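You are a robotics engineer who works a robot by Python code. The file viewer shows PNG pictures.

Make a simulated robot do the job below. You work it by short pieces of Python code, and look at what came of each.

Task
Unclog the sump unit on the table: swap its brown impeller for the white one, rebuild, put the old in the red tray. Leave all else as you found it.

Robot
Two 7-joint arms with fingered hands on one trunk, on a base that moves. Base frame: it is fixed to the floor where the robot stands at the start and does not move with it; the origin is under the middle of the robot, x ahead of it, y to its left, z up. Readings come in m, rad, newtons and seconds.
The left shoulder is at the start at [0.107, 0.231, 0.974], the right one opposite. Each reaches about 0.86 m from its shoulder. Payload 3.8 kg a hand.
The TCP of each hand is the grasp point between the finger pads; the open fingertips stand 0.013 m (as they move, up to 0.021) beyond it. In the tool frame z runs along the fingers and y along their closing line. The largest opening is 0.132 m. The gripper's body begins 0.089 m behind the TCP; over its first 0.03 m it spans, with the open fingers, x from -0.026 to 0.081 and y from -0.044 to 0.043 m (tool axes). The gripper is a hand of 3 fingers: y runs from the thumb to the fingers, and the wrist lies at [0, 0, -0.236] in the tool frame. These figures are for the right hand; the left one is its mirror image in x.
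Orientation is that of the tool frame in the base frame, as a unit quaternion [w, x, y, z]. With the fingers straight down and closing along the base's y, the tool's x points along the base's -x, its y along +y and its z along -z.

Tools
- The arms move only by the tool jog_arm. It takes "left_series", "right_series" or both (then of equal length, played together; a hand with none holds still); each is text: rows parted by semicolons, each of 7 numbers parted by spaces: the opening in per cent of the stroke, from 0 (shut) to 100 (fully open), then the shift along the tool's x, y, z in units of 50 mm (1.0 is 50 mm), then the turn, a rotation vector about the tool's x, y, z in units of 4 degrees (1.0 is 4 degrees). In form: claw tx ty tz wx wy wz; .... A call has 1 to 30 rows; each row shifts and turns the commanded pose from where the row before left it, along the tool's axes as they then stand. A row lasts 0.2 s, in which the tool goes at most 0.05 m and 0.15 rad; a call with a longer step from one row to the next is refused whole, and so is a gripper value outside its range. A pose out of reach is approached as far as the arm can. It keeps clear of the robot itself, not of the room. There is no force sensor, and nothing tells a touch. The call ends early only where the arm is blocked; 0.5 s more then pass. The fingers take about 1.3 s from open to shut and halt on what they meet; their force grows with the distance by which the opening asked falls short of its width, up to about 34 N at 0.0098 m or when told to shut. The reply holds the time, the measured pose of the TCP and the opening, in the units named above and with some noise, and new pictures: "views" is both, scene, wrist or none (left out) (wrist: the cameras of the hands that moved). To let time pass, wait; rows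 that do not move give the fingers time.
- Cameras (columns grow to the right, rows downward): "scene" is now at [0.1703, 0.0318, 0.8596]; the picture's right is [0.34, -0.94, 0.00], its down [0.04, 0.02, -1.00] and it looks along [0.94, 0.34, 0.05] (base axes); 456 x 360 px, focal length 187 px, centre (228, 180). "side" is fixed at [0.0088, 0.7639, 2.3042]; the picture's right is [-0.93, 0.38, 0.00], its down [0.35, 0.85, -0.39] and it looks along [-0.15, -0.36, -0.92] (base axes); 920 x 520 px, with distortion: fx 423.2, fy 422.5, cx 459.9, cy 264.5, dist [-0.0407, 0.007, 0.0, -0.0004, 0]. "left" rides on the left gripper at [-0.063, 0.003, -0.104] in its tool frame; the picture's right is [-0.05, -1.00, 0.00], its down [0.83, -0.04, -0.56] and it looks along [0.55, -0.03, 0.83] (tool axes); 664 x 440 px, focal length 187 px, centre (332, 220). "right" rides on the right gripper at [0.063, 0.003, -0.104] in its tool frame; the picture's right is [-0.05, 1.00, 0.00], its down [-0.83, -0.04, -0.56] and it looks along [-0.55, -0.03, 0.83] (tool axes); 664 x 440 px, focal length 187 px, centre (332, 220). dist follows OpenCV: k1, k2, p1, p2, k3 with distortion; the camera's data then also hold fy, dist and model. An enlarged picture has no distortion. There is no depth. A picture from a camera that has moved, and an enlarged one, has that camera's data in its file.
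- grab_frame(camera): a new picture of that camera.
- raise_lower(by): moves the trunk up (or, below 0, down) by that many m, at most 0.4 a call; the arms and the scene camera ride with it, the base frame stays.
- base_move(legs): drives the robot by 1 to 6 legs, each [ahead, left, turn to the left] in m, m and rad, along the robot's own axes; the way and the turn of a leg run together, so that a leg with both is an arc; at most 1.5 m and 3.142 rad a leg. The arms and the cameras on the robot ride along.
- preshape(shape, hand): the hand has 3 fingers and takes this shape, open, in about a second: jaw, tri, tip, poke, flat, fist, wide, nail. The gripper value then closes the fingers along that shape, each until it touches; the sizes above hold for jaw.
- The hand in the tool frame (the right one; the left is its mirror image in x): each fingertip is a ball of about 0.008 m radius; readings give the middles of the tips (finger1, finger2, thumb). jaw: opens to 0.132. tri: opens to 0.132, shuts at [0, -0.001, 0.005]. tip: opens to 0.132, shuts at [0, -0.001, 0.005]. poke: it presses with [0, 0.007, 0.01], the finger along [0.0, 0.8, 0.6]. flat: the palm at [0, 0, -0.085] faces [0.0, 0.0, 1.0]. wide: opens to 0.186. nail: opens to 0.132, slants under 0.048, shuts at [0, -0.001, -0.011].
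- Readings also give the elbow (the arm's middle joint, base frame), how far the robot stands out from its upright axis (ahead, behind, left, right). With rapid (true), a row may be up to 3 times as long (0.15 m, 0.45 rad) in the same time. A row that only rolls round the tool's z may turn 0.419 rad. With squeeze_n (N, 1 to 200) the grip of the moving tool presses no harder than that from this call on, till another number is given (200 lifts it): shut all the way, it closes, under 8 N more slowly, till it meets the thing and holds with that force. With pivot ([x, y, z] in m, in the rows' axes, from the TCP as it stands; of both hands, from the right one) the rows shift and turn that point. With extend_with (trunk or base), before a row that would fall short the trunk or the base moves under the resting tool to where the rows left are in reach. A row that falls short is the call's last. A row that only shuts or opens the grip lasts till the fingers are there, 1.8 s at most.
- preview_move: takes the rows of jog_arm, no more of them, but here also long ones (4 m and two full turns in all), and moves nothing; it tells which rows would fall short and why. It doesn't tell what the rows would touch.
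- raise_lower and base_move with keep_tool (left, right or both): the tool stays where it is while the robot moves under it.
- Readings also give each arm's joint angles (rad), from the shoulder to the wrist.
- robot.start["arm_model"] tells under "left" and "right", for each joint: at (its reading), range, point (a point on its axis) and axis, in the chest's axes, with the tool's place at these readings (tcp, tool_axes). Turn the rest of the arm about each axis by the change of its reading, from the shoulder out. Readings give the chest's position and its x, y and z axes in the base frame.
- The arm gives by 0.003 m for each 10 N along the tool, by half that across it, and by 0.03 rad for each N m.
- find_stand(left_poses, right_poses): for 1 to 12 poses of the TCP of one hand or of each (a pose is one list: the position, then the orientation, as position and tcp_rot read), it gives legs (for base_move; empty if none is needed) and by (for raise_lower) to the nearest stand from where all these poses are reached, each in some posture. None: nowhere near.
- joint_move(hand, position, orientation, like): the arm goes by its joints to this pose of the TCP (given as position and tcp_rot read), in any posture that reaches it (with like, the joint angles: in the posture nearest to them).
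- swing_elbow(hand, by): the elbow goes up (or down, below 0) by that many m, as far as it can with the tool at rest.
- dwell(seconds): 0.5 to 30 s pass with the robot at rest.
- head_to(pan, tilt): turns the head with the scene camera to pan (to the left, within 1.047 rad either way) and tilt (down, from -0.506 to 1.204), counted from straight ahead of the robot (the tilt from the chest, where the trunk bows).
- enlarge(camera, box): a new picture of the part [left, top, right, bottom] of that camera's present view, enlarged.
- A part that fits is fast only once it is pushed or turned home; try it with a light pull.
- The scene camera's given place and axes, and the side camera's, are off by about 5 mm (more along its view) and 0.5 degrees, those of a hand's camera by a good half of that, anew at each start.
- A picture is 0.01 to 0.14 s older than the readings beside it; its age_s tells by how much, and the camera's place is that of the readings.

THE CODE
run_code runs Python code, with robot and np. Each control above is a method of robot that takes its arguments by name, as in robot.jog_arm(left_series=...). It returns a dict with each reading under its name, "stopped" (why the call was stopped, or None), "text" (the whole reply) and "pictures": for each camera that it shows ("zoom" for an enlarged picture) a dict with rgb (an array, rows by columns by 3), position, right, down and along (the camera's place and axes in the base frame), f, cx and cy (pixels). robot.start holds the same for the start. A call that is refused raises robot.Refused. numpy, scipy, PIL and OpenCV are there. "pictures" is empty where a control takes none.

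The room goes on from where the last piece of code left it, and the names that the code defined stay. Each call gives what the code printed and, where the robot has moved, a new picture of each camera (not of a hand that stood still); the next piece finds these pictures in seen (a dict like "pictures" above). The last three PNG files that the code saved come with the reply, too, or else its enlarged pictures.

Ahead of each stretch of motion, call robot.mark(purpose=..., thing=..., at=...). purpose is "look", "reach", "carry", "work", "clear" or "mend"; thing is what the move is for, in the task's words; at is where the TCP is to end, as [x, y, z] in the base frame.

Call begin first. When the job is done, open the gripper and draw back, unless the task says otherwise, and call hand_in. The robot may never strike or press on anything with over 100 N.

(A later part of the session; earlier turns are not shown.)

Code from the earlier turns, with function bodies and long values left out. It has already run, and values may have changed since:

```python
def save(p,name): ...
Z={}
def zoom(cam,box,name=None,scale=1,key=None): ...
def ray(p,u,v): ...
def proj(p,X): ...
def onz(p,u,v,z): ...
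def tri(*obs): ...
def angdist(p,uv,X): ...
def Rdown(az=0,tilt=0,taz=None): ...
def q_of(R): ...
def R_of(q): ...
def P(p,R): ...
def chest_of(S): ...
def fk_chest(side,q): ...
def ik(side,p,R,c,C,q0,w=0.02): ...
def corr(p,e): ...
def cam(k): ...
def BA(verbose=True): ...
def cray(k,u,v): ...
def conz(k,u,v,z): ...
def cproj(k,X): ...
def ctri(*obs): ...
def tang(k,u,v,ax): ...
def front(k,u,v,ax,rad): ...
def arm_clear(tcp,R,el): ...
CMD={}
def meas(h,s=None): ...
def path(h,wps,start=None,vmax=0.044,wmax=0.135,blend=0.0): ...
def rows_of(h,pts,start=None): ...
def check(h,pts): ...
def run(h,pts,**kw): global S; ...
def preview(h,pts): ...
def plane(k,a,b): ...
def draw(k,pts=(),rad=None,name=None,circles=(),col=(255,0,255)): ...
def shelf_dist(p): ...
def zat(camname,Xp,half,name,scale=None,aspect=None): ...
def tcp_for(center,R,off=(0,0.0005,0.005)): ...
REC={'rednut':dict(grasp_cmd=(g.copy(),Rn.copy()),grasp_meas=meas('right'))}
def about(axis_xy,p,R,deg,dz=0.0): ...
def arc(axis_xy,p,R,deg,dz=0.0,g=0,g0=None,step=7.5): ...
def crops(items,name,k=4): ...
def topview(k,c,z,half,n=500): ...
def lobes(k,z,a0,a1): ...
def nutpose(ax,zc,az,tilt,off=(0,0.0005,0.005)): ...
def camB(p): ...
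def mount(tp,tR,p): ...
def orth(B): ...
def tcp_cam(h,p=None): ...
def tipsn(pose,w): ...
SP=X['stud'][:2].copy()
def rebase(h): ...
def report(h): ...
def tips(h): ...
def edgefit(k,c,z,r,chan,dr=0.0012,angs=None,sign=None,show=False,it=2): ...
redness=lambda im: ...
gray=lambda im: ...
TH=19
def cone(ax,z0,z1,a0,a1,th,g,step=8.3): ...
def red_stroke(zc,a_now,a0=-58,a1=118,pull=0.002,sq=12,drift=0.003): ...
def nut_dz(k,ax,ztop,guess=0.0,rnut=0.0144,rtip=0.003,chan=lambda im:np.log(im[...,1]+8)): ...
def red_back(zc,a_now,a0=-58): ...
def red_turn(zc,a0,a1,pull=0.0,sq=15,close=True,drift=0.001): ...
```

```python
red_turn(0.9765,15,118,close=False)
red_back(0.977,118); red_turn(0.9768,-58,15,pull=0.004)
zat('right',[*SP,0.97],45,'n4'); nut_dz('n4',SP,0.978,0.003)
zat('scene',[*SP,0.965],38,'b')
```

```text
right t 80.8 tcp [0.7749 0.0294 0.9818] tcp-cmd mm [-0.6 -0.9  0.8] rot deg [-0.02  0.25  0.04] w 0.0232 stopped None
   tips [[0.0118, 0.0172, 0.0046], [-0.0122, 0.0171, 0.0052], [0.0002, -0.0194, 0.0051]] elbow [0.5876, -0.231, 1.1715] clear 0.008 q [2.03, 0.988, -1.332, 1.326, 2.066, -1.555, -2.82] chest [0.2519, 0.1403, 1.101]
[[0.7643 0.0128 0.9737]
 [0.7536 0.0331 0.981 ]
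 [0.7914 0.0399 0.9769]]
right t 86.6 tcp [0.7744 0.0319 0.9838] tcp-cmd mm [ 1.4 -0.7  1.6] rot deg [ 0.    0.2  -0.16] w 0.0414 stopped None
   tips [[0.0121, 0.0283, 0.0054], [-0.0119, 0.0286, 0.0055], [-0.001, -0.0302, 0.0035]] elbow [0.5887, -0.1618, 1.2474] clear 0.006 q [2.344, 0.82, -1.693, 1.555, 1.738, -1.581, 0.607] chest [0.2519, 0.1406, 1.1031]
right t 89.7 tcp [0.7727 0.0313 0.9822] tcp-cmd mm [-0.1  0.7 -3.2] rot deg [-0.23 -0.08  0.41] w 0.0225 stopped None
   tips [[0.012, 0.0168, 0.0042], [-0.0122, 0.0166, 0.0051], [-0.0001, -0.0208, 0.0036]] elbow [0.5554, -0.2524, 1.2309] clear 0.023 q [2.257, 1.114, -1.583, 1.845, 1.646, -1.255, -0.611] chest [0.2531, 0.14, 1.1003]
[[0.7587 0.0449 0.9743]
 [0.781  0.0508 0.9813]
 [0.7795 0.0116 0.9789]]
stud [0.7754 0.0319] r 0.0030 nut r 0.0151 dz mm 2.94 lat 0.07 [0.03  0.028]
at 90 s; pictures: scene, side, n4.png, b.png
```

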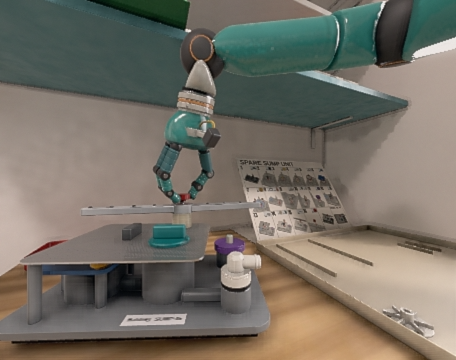

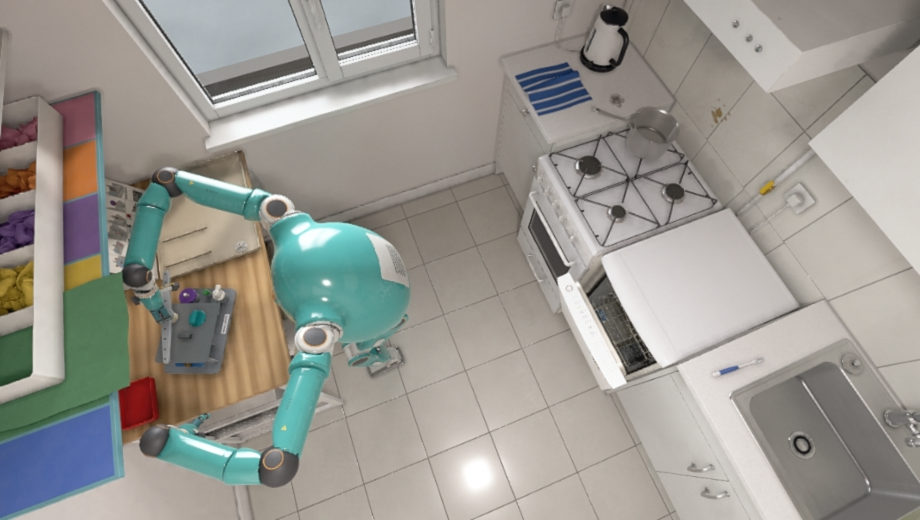

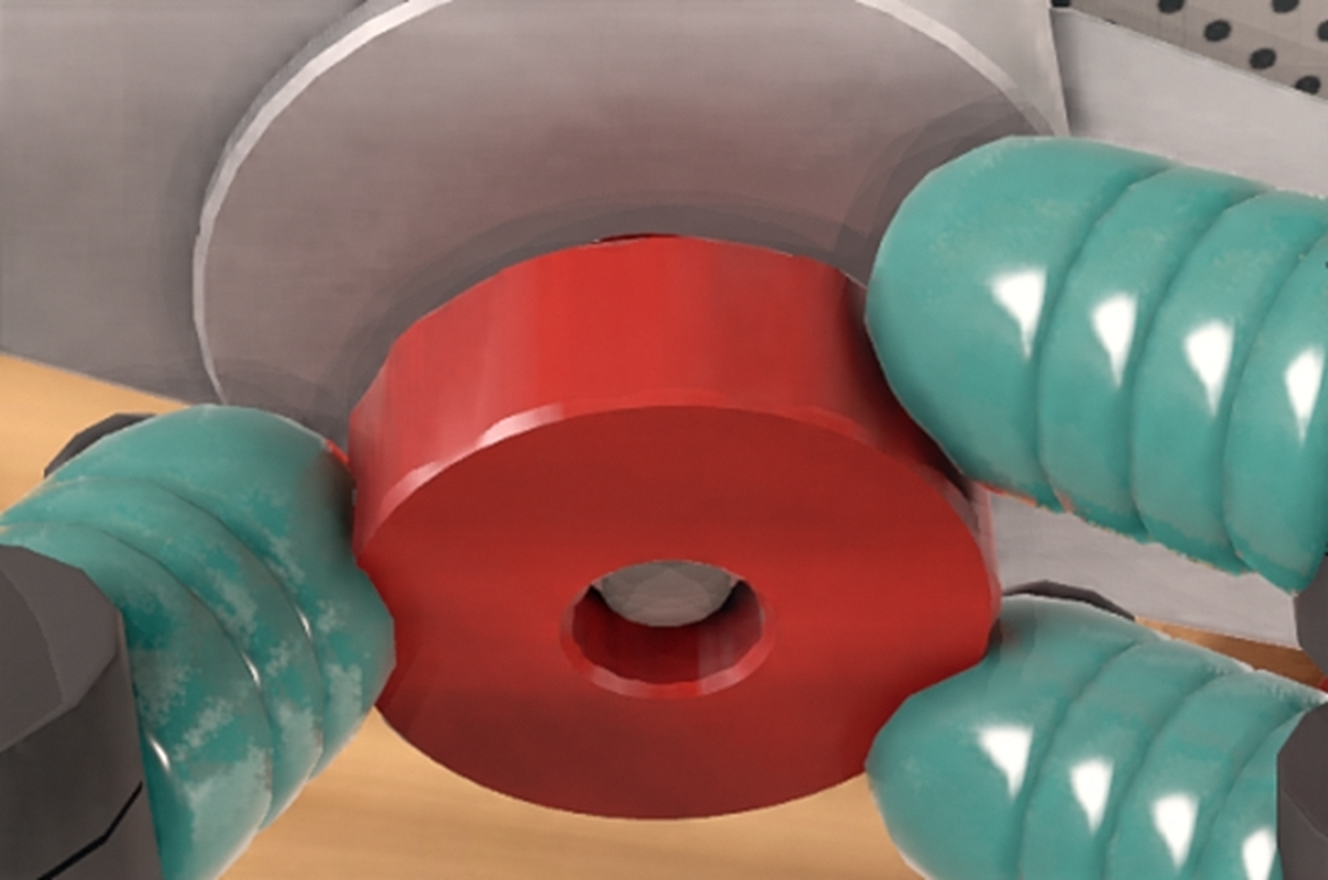

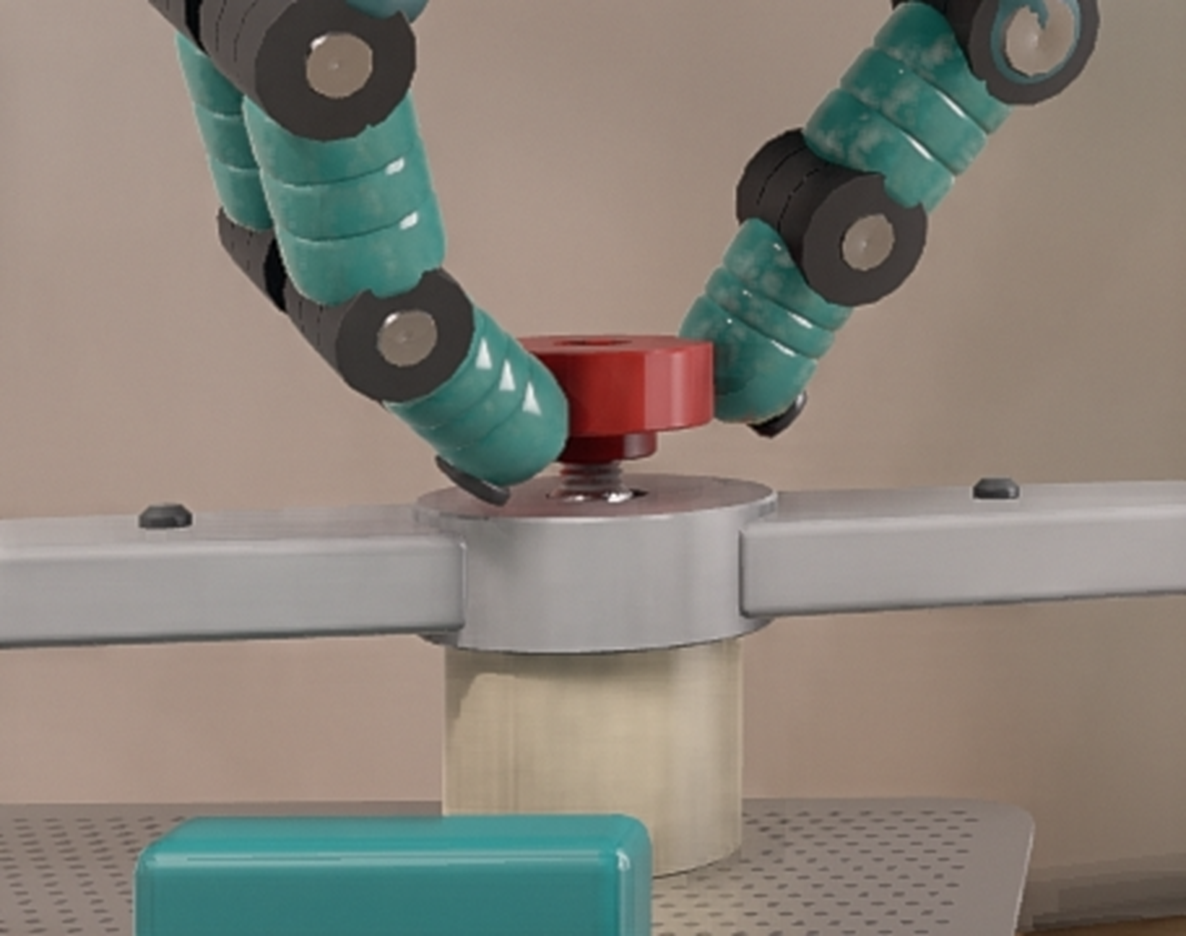

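```python
zat('scene',[*SP,0.965],14,'a',scale=2)
zoom('right',[0,130,130,300],'b',2)
zoom('scene',[275,185,335,240],'c',2.6)
```

```text
at 90 s; pictures: a.png, b.png, c.png
```

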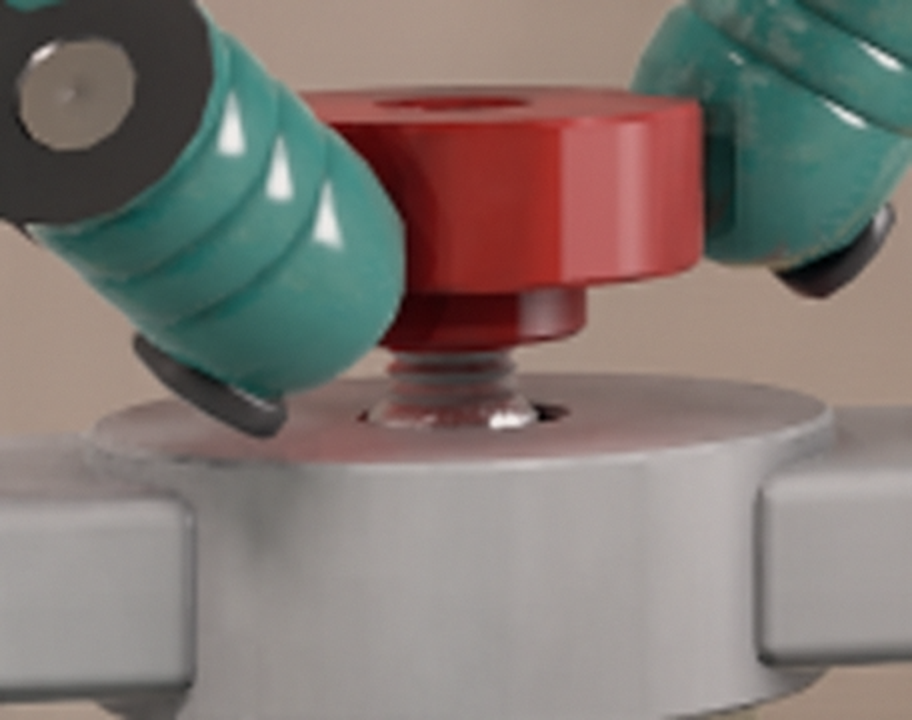

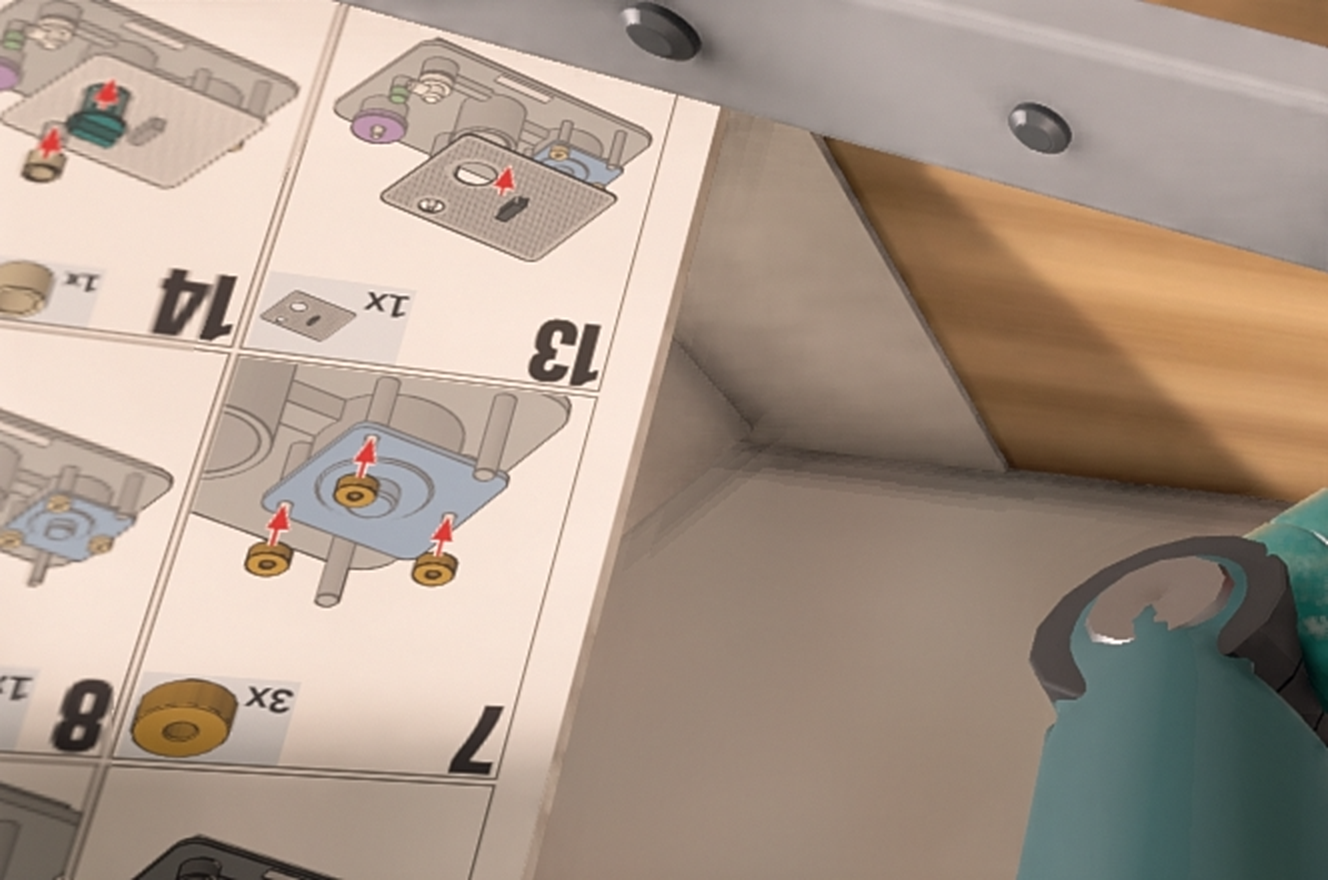

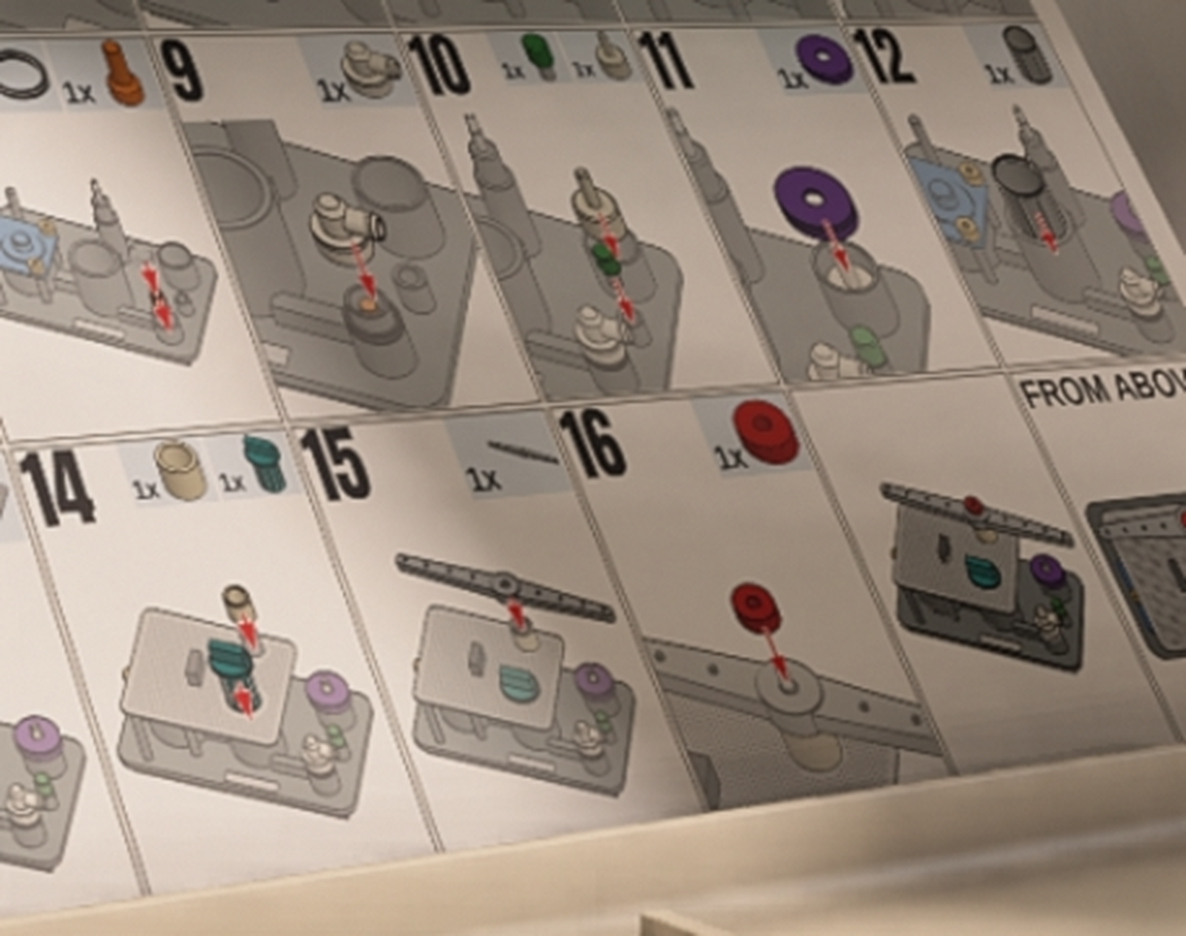

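```python
red_turn(0.9768,15,118,close=False)
red_back(0.977,118); red_turn(0.9772,-58,15,pull=0.0035)
zat('right',[*SP,0.97],45,'n4'); nut_dz('n4',SP,0.978,0.0036)
zat('scene',[*SP,0.965],25,'b',scale=2)
```

```text
right t 92.6 tcp [0.7759 0.0283 0.9812] tcp-cmd mm [ 0.4 -2.  -0.1] rot deg [-0.   -0.2   0.26] w 0.0229 stopped None
   tips [[0.012, 0.0168, 0.0042], [-0.0122, 0.0166, 0.0051], [0.0006, -0.0209, 0.0033]] elbow [0.5868, -0.2306, 1.1775] clear 0.009 q [2.004, 0.983, -1.318, 1.328, 2.051, -1.552, -2.824] chest [0.2515, 0.1407, 1.1044]
[[0.7659 0.0116 0.9733]
 [0.7551 0.0321 0.9803]
 [0.7941 0.0386 0.978 ]]
right t 98.4 tcp [0.7747 0.0336 0.9823] tcp-cmd mm [1.7 0.9 0.1] rot deg [ 0.1  -0.18  0.23] w 0.0413 stopped None
   tips [[0.012, 0.0286, 0.0059], [-0.0121, 0.0289, 0.0053], [0.0, -0.0292, 0.0037]] elbow [0.5852, -0.1576, 1.2518] clear 0.007 q [2.34, 0.815, -1.707, 1.56, 1.735, -1.562, 0.611] chest [0.251, 0.1401, 1.1045]
right t 101.6 tcp [0.772  0.0294 0.9856] tcp-cmd mm [-0.9 -1.3  0.3] rot deg [-0.35  0.05  0.09] w 0.0228 stopped None
   tips [[0.0116, 0.0173, 0.0055], [-0.0116, 0.019, 0.0045], [0.0005, -0.0212, 0.0041]] elbow [0.5557, -0.2519, 1.2361] clear 0.020 q [2.271, 1.117, -1.593, 1.841, 1.658, -1.255, -0.613] chest [0.2525, 0.1389, 1.0997]
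[[0.7586 0.0436 0.9765]
 [0.779  0.0509 0.9849]
 [0.7783 0.0091 0.9816]]
stud [0.7739 0.0321] r 0.0037 nut r 0.0153 dz mm 3.55 lat 0.08 [0.169 0.246]
at 102 s; pictures: scene, right, side, n4.png, b.png
```

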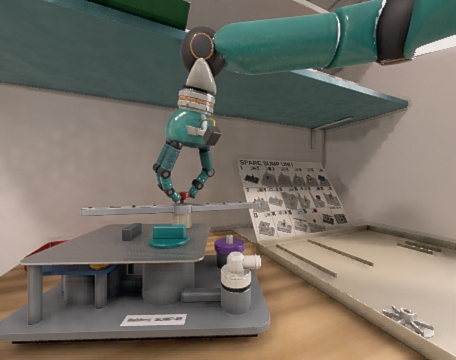

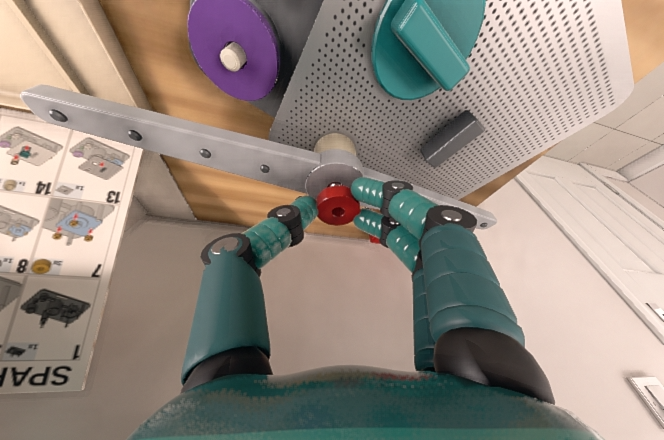

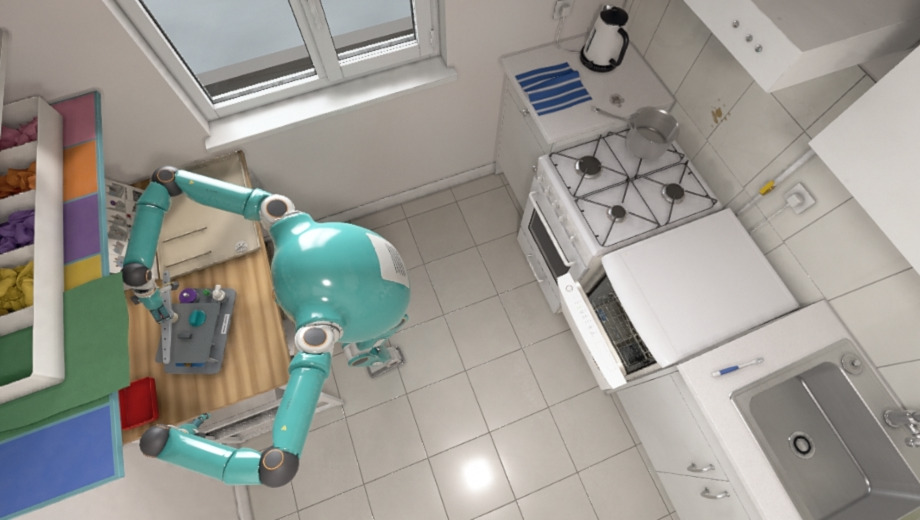

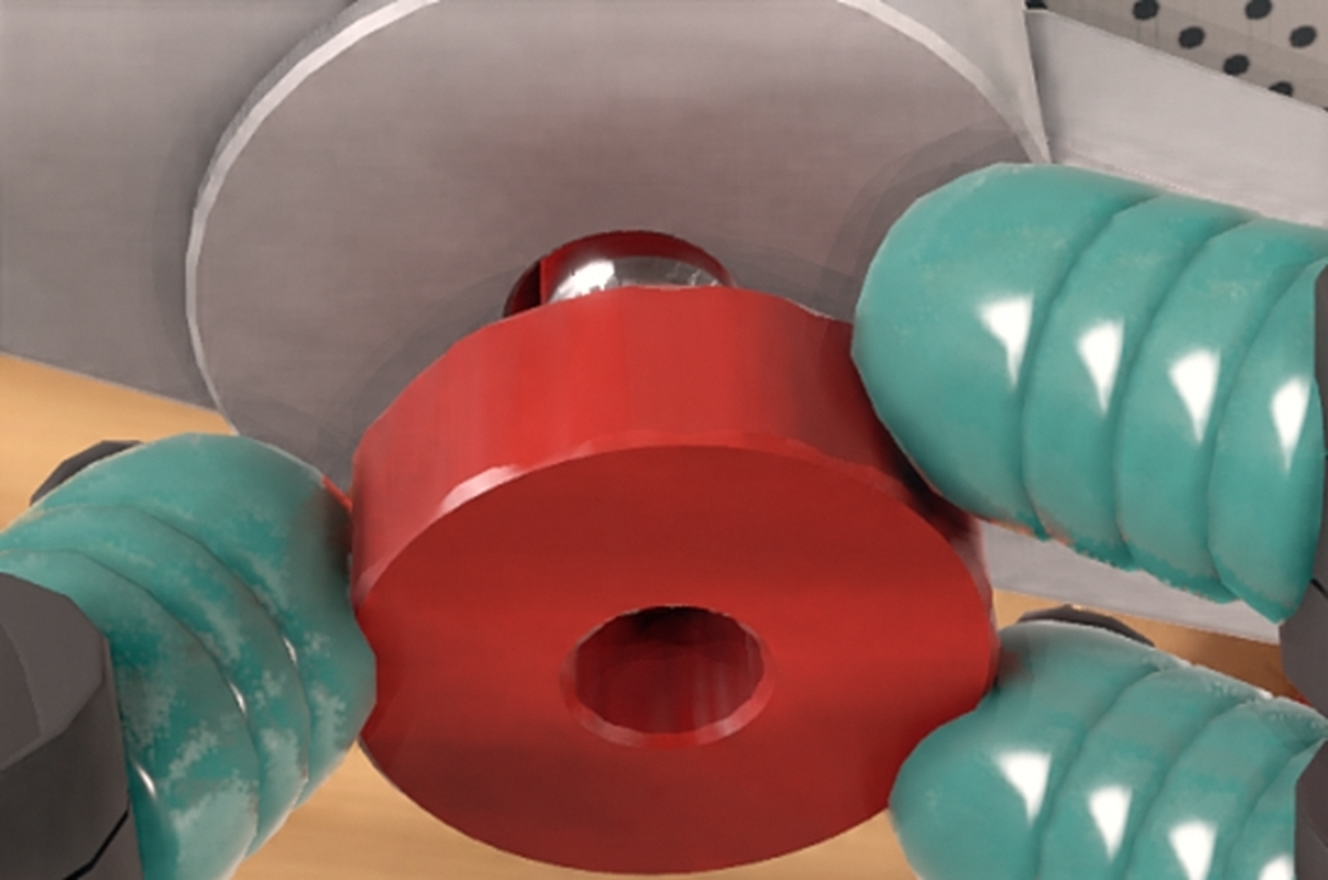

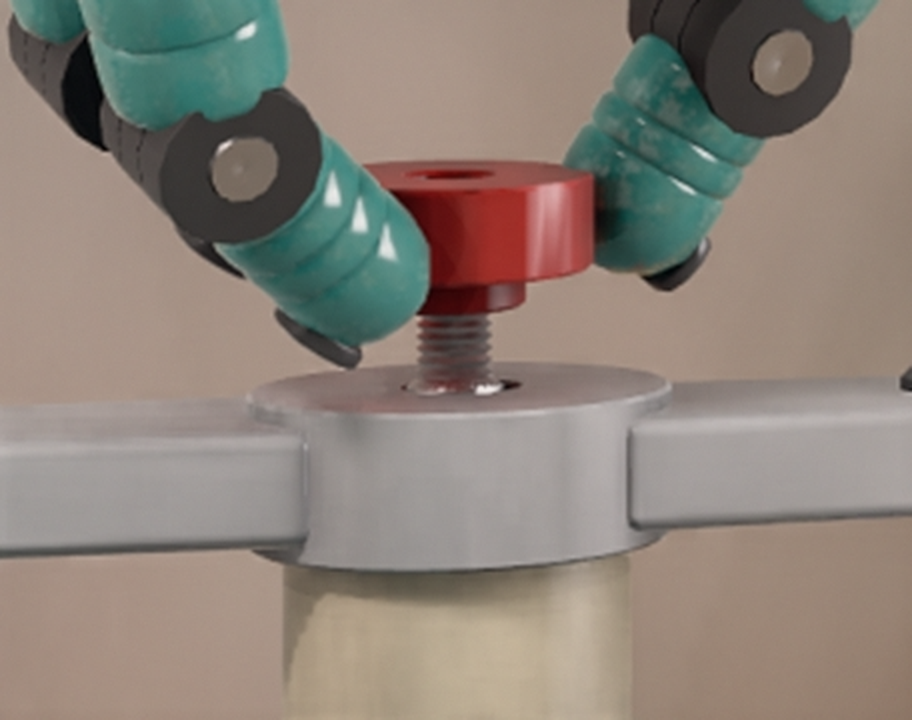

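```python
REC['rednut']=dict(free_tcp=tcp_cam('right'),pic=Z['n4'])
zoom('scene',[375,295,451,355],'t1',2.6)
zoom('side',[150,205,270,275],'t2',1.5)
zoom('scene',[270,225,400,290],'t3',3)
```

```text
at 102 s; pictures: t1.png, t2.png, t3.png
```

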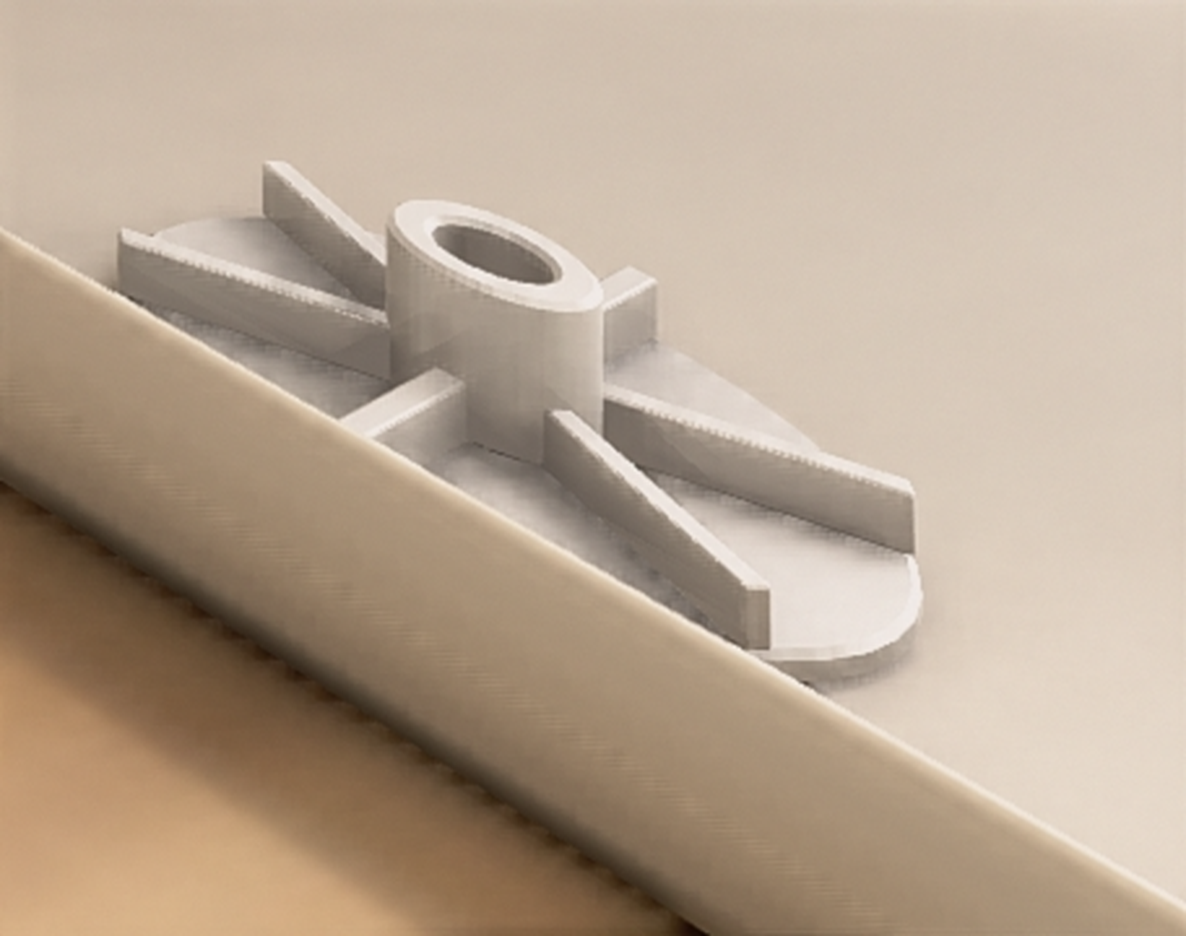

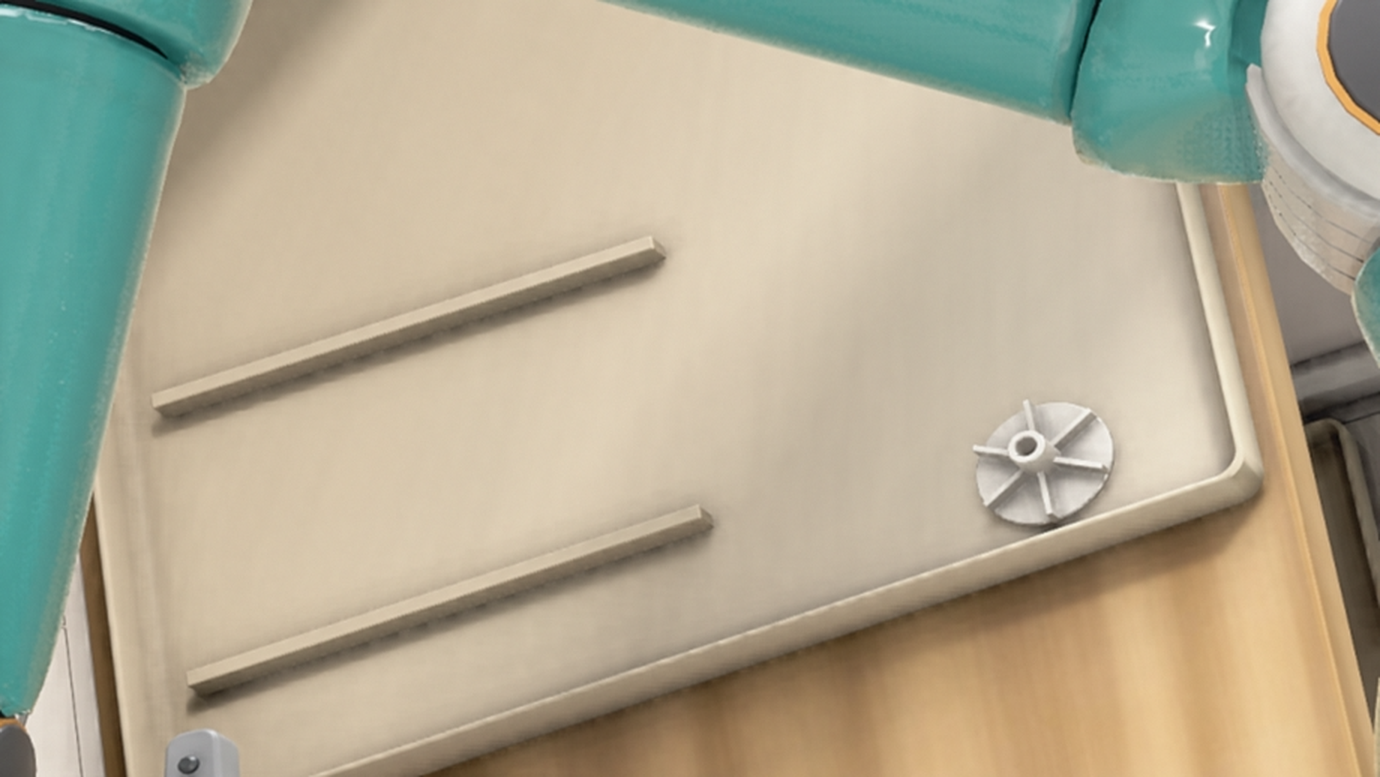

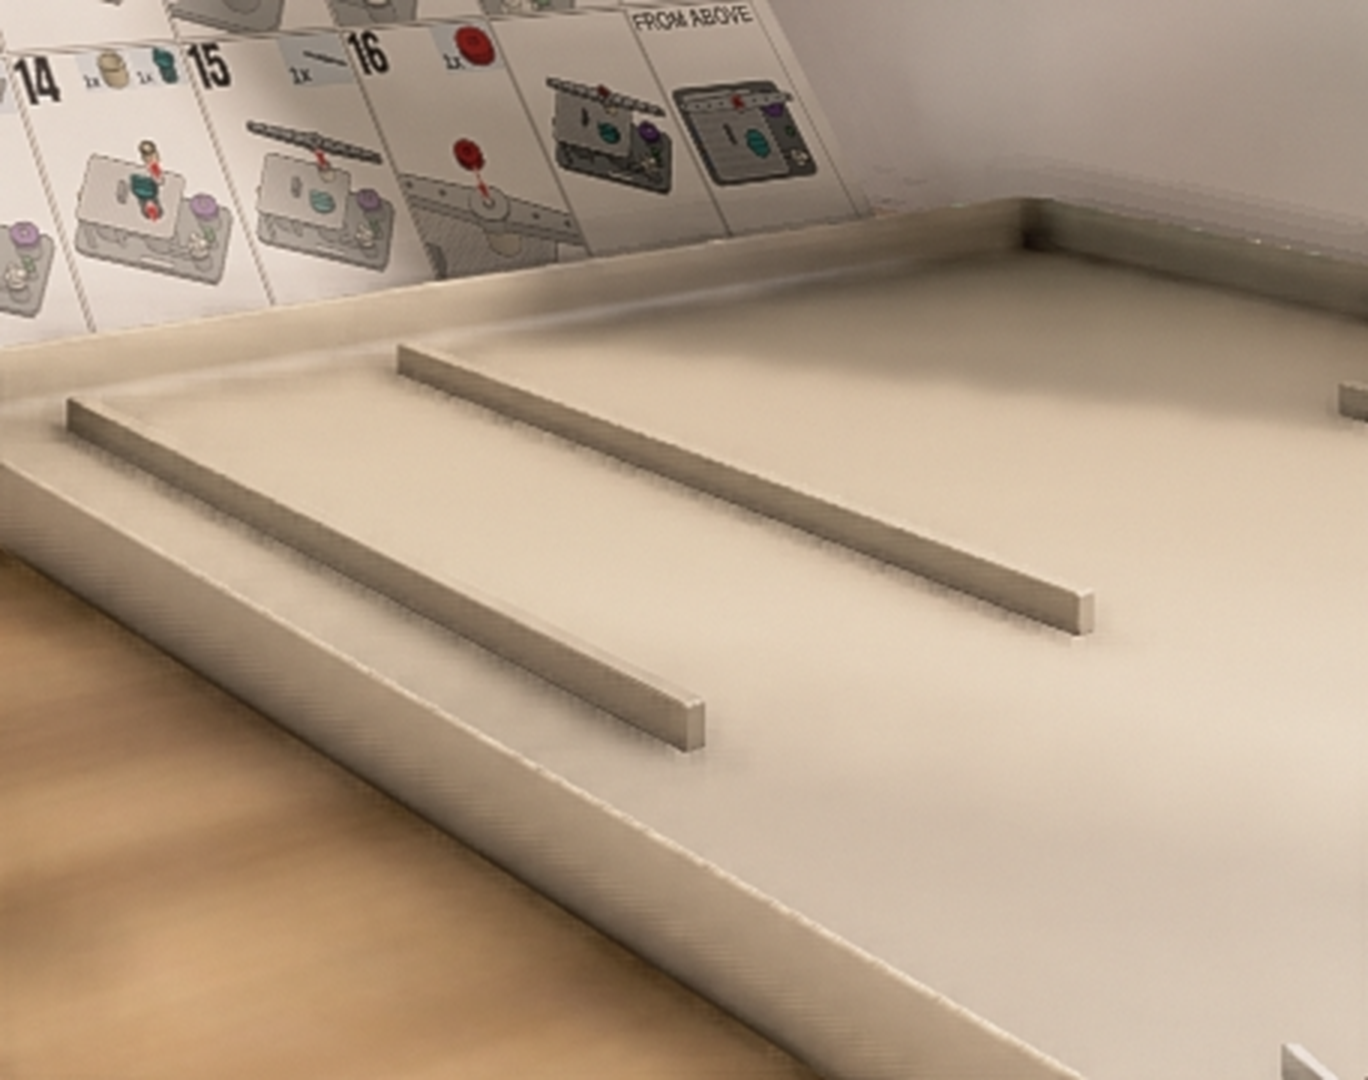

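```python
print('hub top',ctri(('t1',496,254),('t2',1024,445),('h4',443,305)),ctri(('t1',496,254),('h4',443,305)))
print('rib1 near top',ctri(('t3',687,708),('t2',701,517),('h4',259,58)),'bot',ctri(('t3',687,752),('t2',713,528),('h4',259,103)))
print('rib2 near top',ctri(('t3',1079,597),('t2',654,247)),'bot',ctri(('t3',1079,636),('t2',665,259),('h4',821,14)))
print('rib1 far top',ctri(('t3',68,401),('t2',190,685)),'rib2 far top',ctri(('t3',398,347),('t2',155,407)))
```

```text
hub top (array([ 0.534 , -0.2125,  0.8392]), array([0.0009, 0.0007, 0.0004])) (array([ 0.5327, -0.2114,  0.8397]), array([0.0002, 0.0002]))
rib1 near top (array([ 0.6479, -0.2328,  0.8319]), array([0.0005, 0.0003, 0.0003])) bot (array([ 0.648 , -0.2326,  0.8239]), array([0.0006, 0.0005, 0.0002]))
rib2 near top (array([ 0.6466, -0.3495,  0.831 ]), array([0.0002, 0.0002])) bot (array([ 0.6465, -0.3484,  0.8236]), array([0.0007, 0.0005, 0.0002]))
rib1 far top (array([ 0.8238, -0.2358,  0.8311]), array([0.0002, 0.0002])) rib2 far top (array([ 0.8223, -0.3517,  0.8307]), array([0.0002, 0.0002]))
at 102 s; pictures: none, as the robot has not moved
```

```python
FLOOR=0.822
p,R=CMD['right']
PL={'rednut':np.array([0.70,-0.525])}
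Rp=Rdown(0,19); pf=tcp_for([*PL['rednut'],FLOOR+0.0155],Rp)
robot.mark(purpose='carry',thing='red nut of the sump unit',at=pf.tolist())
up=p+[0,0,0.012]
pts=path('right',[(up,R,0,0.004),(up+[-0.02,-0.012,0.003],R,0,0.015),([0.72,-0.08,1.0],Rdown(10,19),0),([0.705,-0.25,0.96],Rdown(4,19),0),(pf+[0,0.04,0.05],Rp,0),(pf+[0,0,0.014],Rp,0,0.025)])
check('right',pts); run('right',pts); print(tips('right'))
zat('scene',[*PL['rednut'],0.84],25,'b',scale=2.4); zat('right',[*PL['rednut'],0.84],90,'c')
```

```text
rows 21 shelf clearance 0.012 at row 2 ik err 0.0001 q [ 1.9   1.86 -1.99  1.25  2.17 -0.88 -2.  ] elbow [ 0.367 -0.404  1.18 ]
right t 106.1 tcp [ 0.6967 -0.5263  0.8568] tcp-cmd mm [-1.7 -0.8  0.5] rot deg [-0.26  0.19  0.08] w 0.0218 stopped None
   tips [[0.0116, 0.0173, 0.0055], [-0.0116, 0.019, 0.0045], [-0.0002, -0.0203, 0.0037]] elbow [0.3663, -0.4056, 1.18] clear 0.165 q [1.676, 1.855, -1.78, 1.243, 2.171, -0.878, -2.002] chest [0.2511, 0.1401, 1.1046]
[[ 0.6875 -0.5091  0.8477]
 [ 0.7091 -0.5073  0.8562]
 [ 0.6981 -0.5466  0.8534]]
at 106 s; pictures: scene, right, side, b.png, c.png
```

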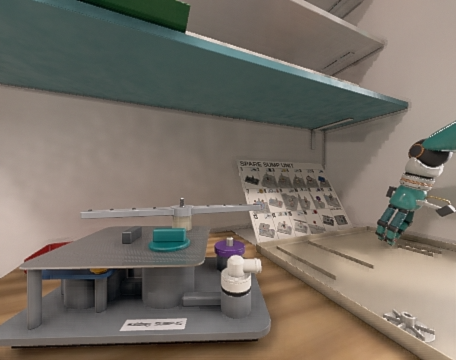

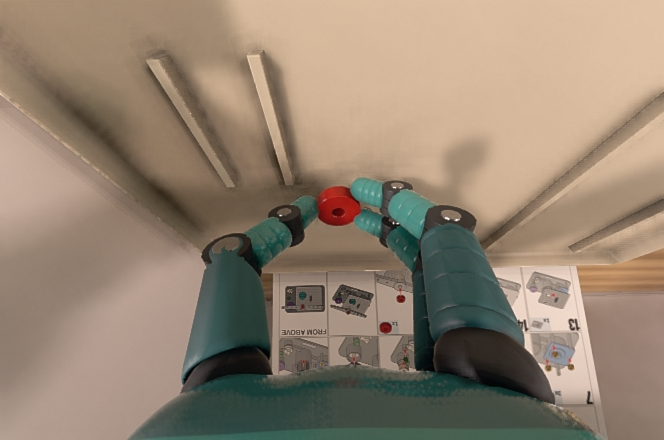

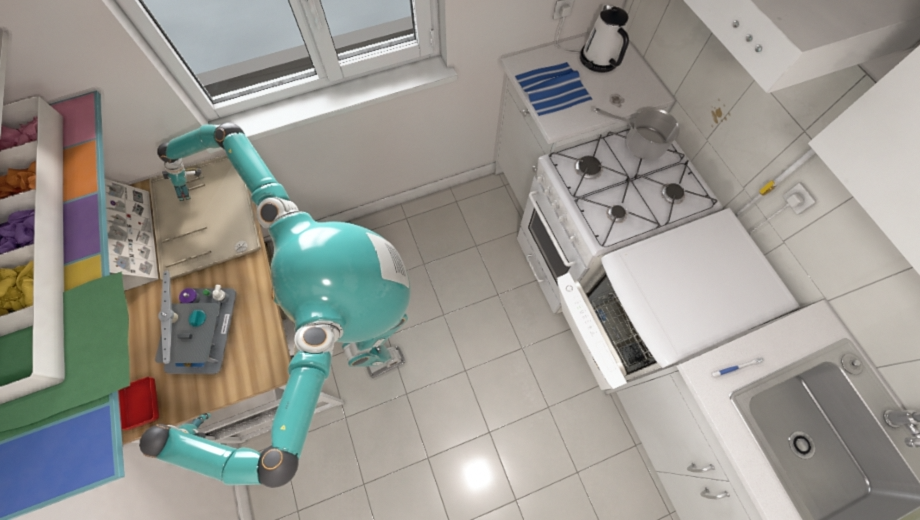

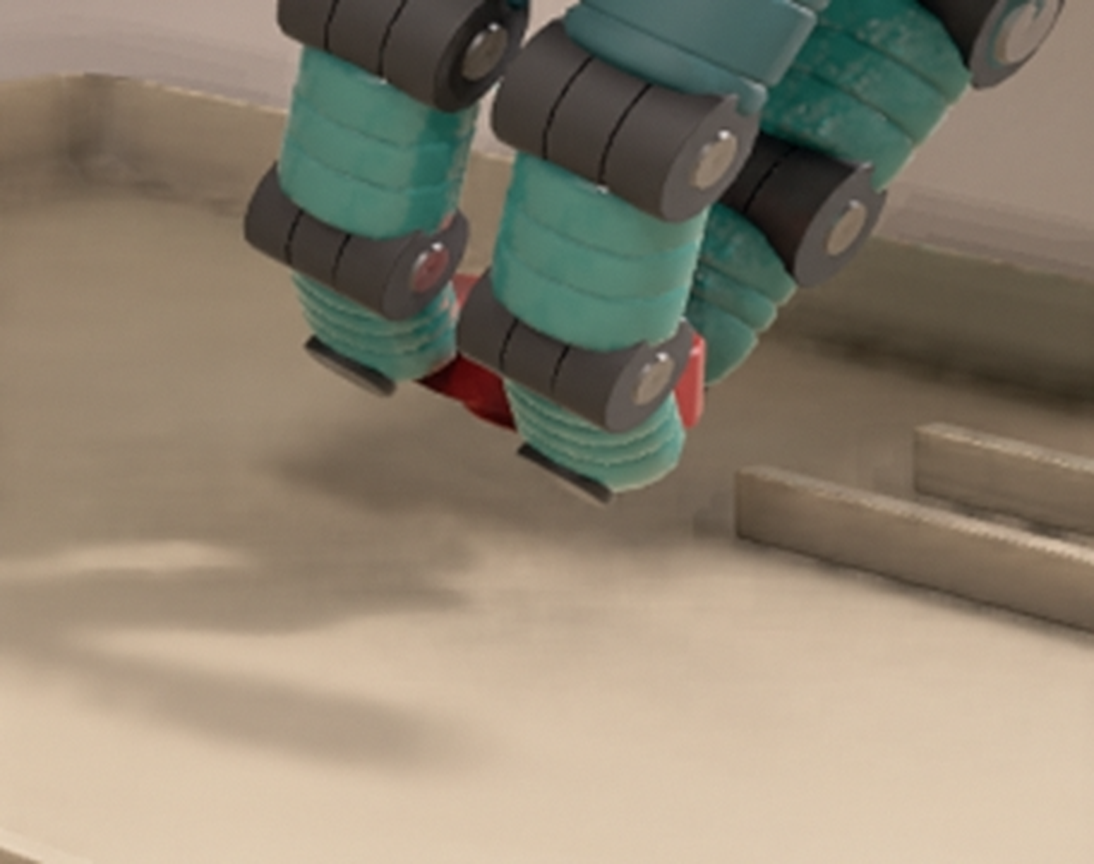

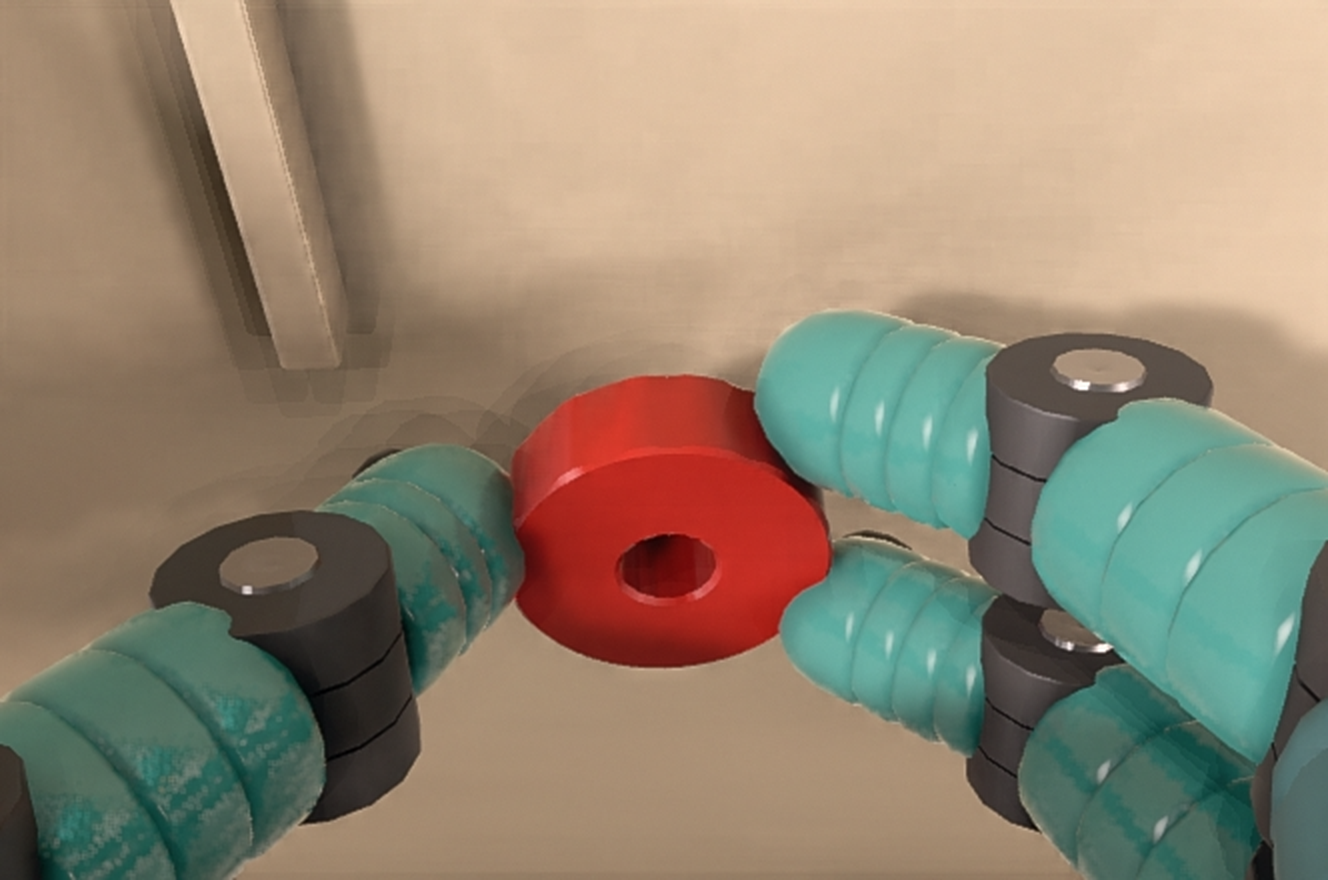

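```python
rt=ctri(('b',738,473),('c',338,366)); print('rib3 far top',rt, tang('b',738,536,rt[0]))
FLOOR=0.822
rebase('right')
PL['rednut']=np.array([0.722,-0.515]); pf=tcp_for([*PL['rednut'],FLOOR+0.0150],Rp)
run('right',path('right',[(pf+[0,0,0.007],Rp,0,0.014),(pf,Rp,0,0.0035)])); print(tips('right'))
zat('scene',[*PL['rednut'],0.84],25,'b',scale=2.4); zat('right',[*PL['rednut'],0.835],90,'c')
```

```text
rib3 far top (array([ 0.6945, -0.5569,  0.8322]), array([0.0008, 0.0008])) (0.0006618191745523804, 0.8234323637425116)
right t 107.2 tcp [ 0.7226 -0.5164  0.8444] tcp-cmd mm [ 2.2 -0.9  2.7] rot deg [ 0.23 -0.14  0.15] w 0.0219 stopped None
   tips [[0.0116, 0.0173, 0.0055], [-0.0116, 0.019, 0.0045], [-0.0002, -0.0203, 0.0037]] elbow [0.3887, -0.3968, 1.1701] clear 0.164 q [1.653, 1.777, -1.768, 1.185, 2.189, -0.86, -1.988] chest [0.2509, 0.1403, 1.1046]
[[ 0.7134 -0.4991  0.8355]
 [ 0.735  -0.4974  0.844 ]
 [ 0.724  -0.5367  0.8409]]
at 107 s; pictures: scene, right, side, b.png, c.png
```

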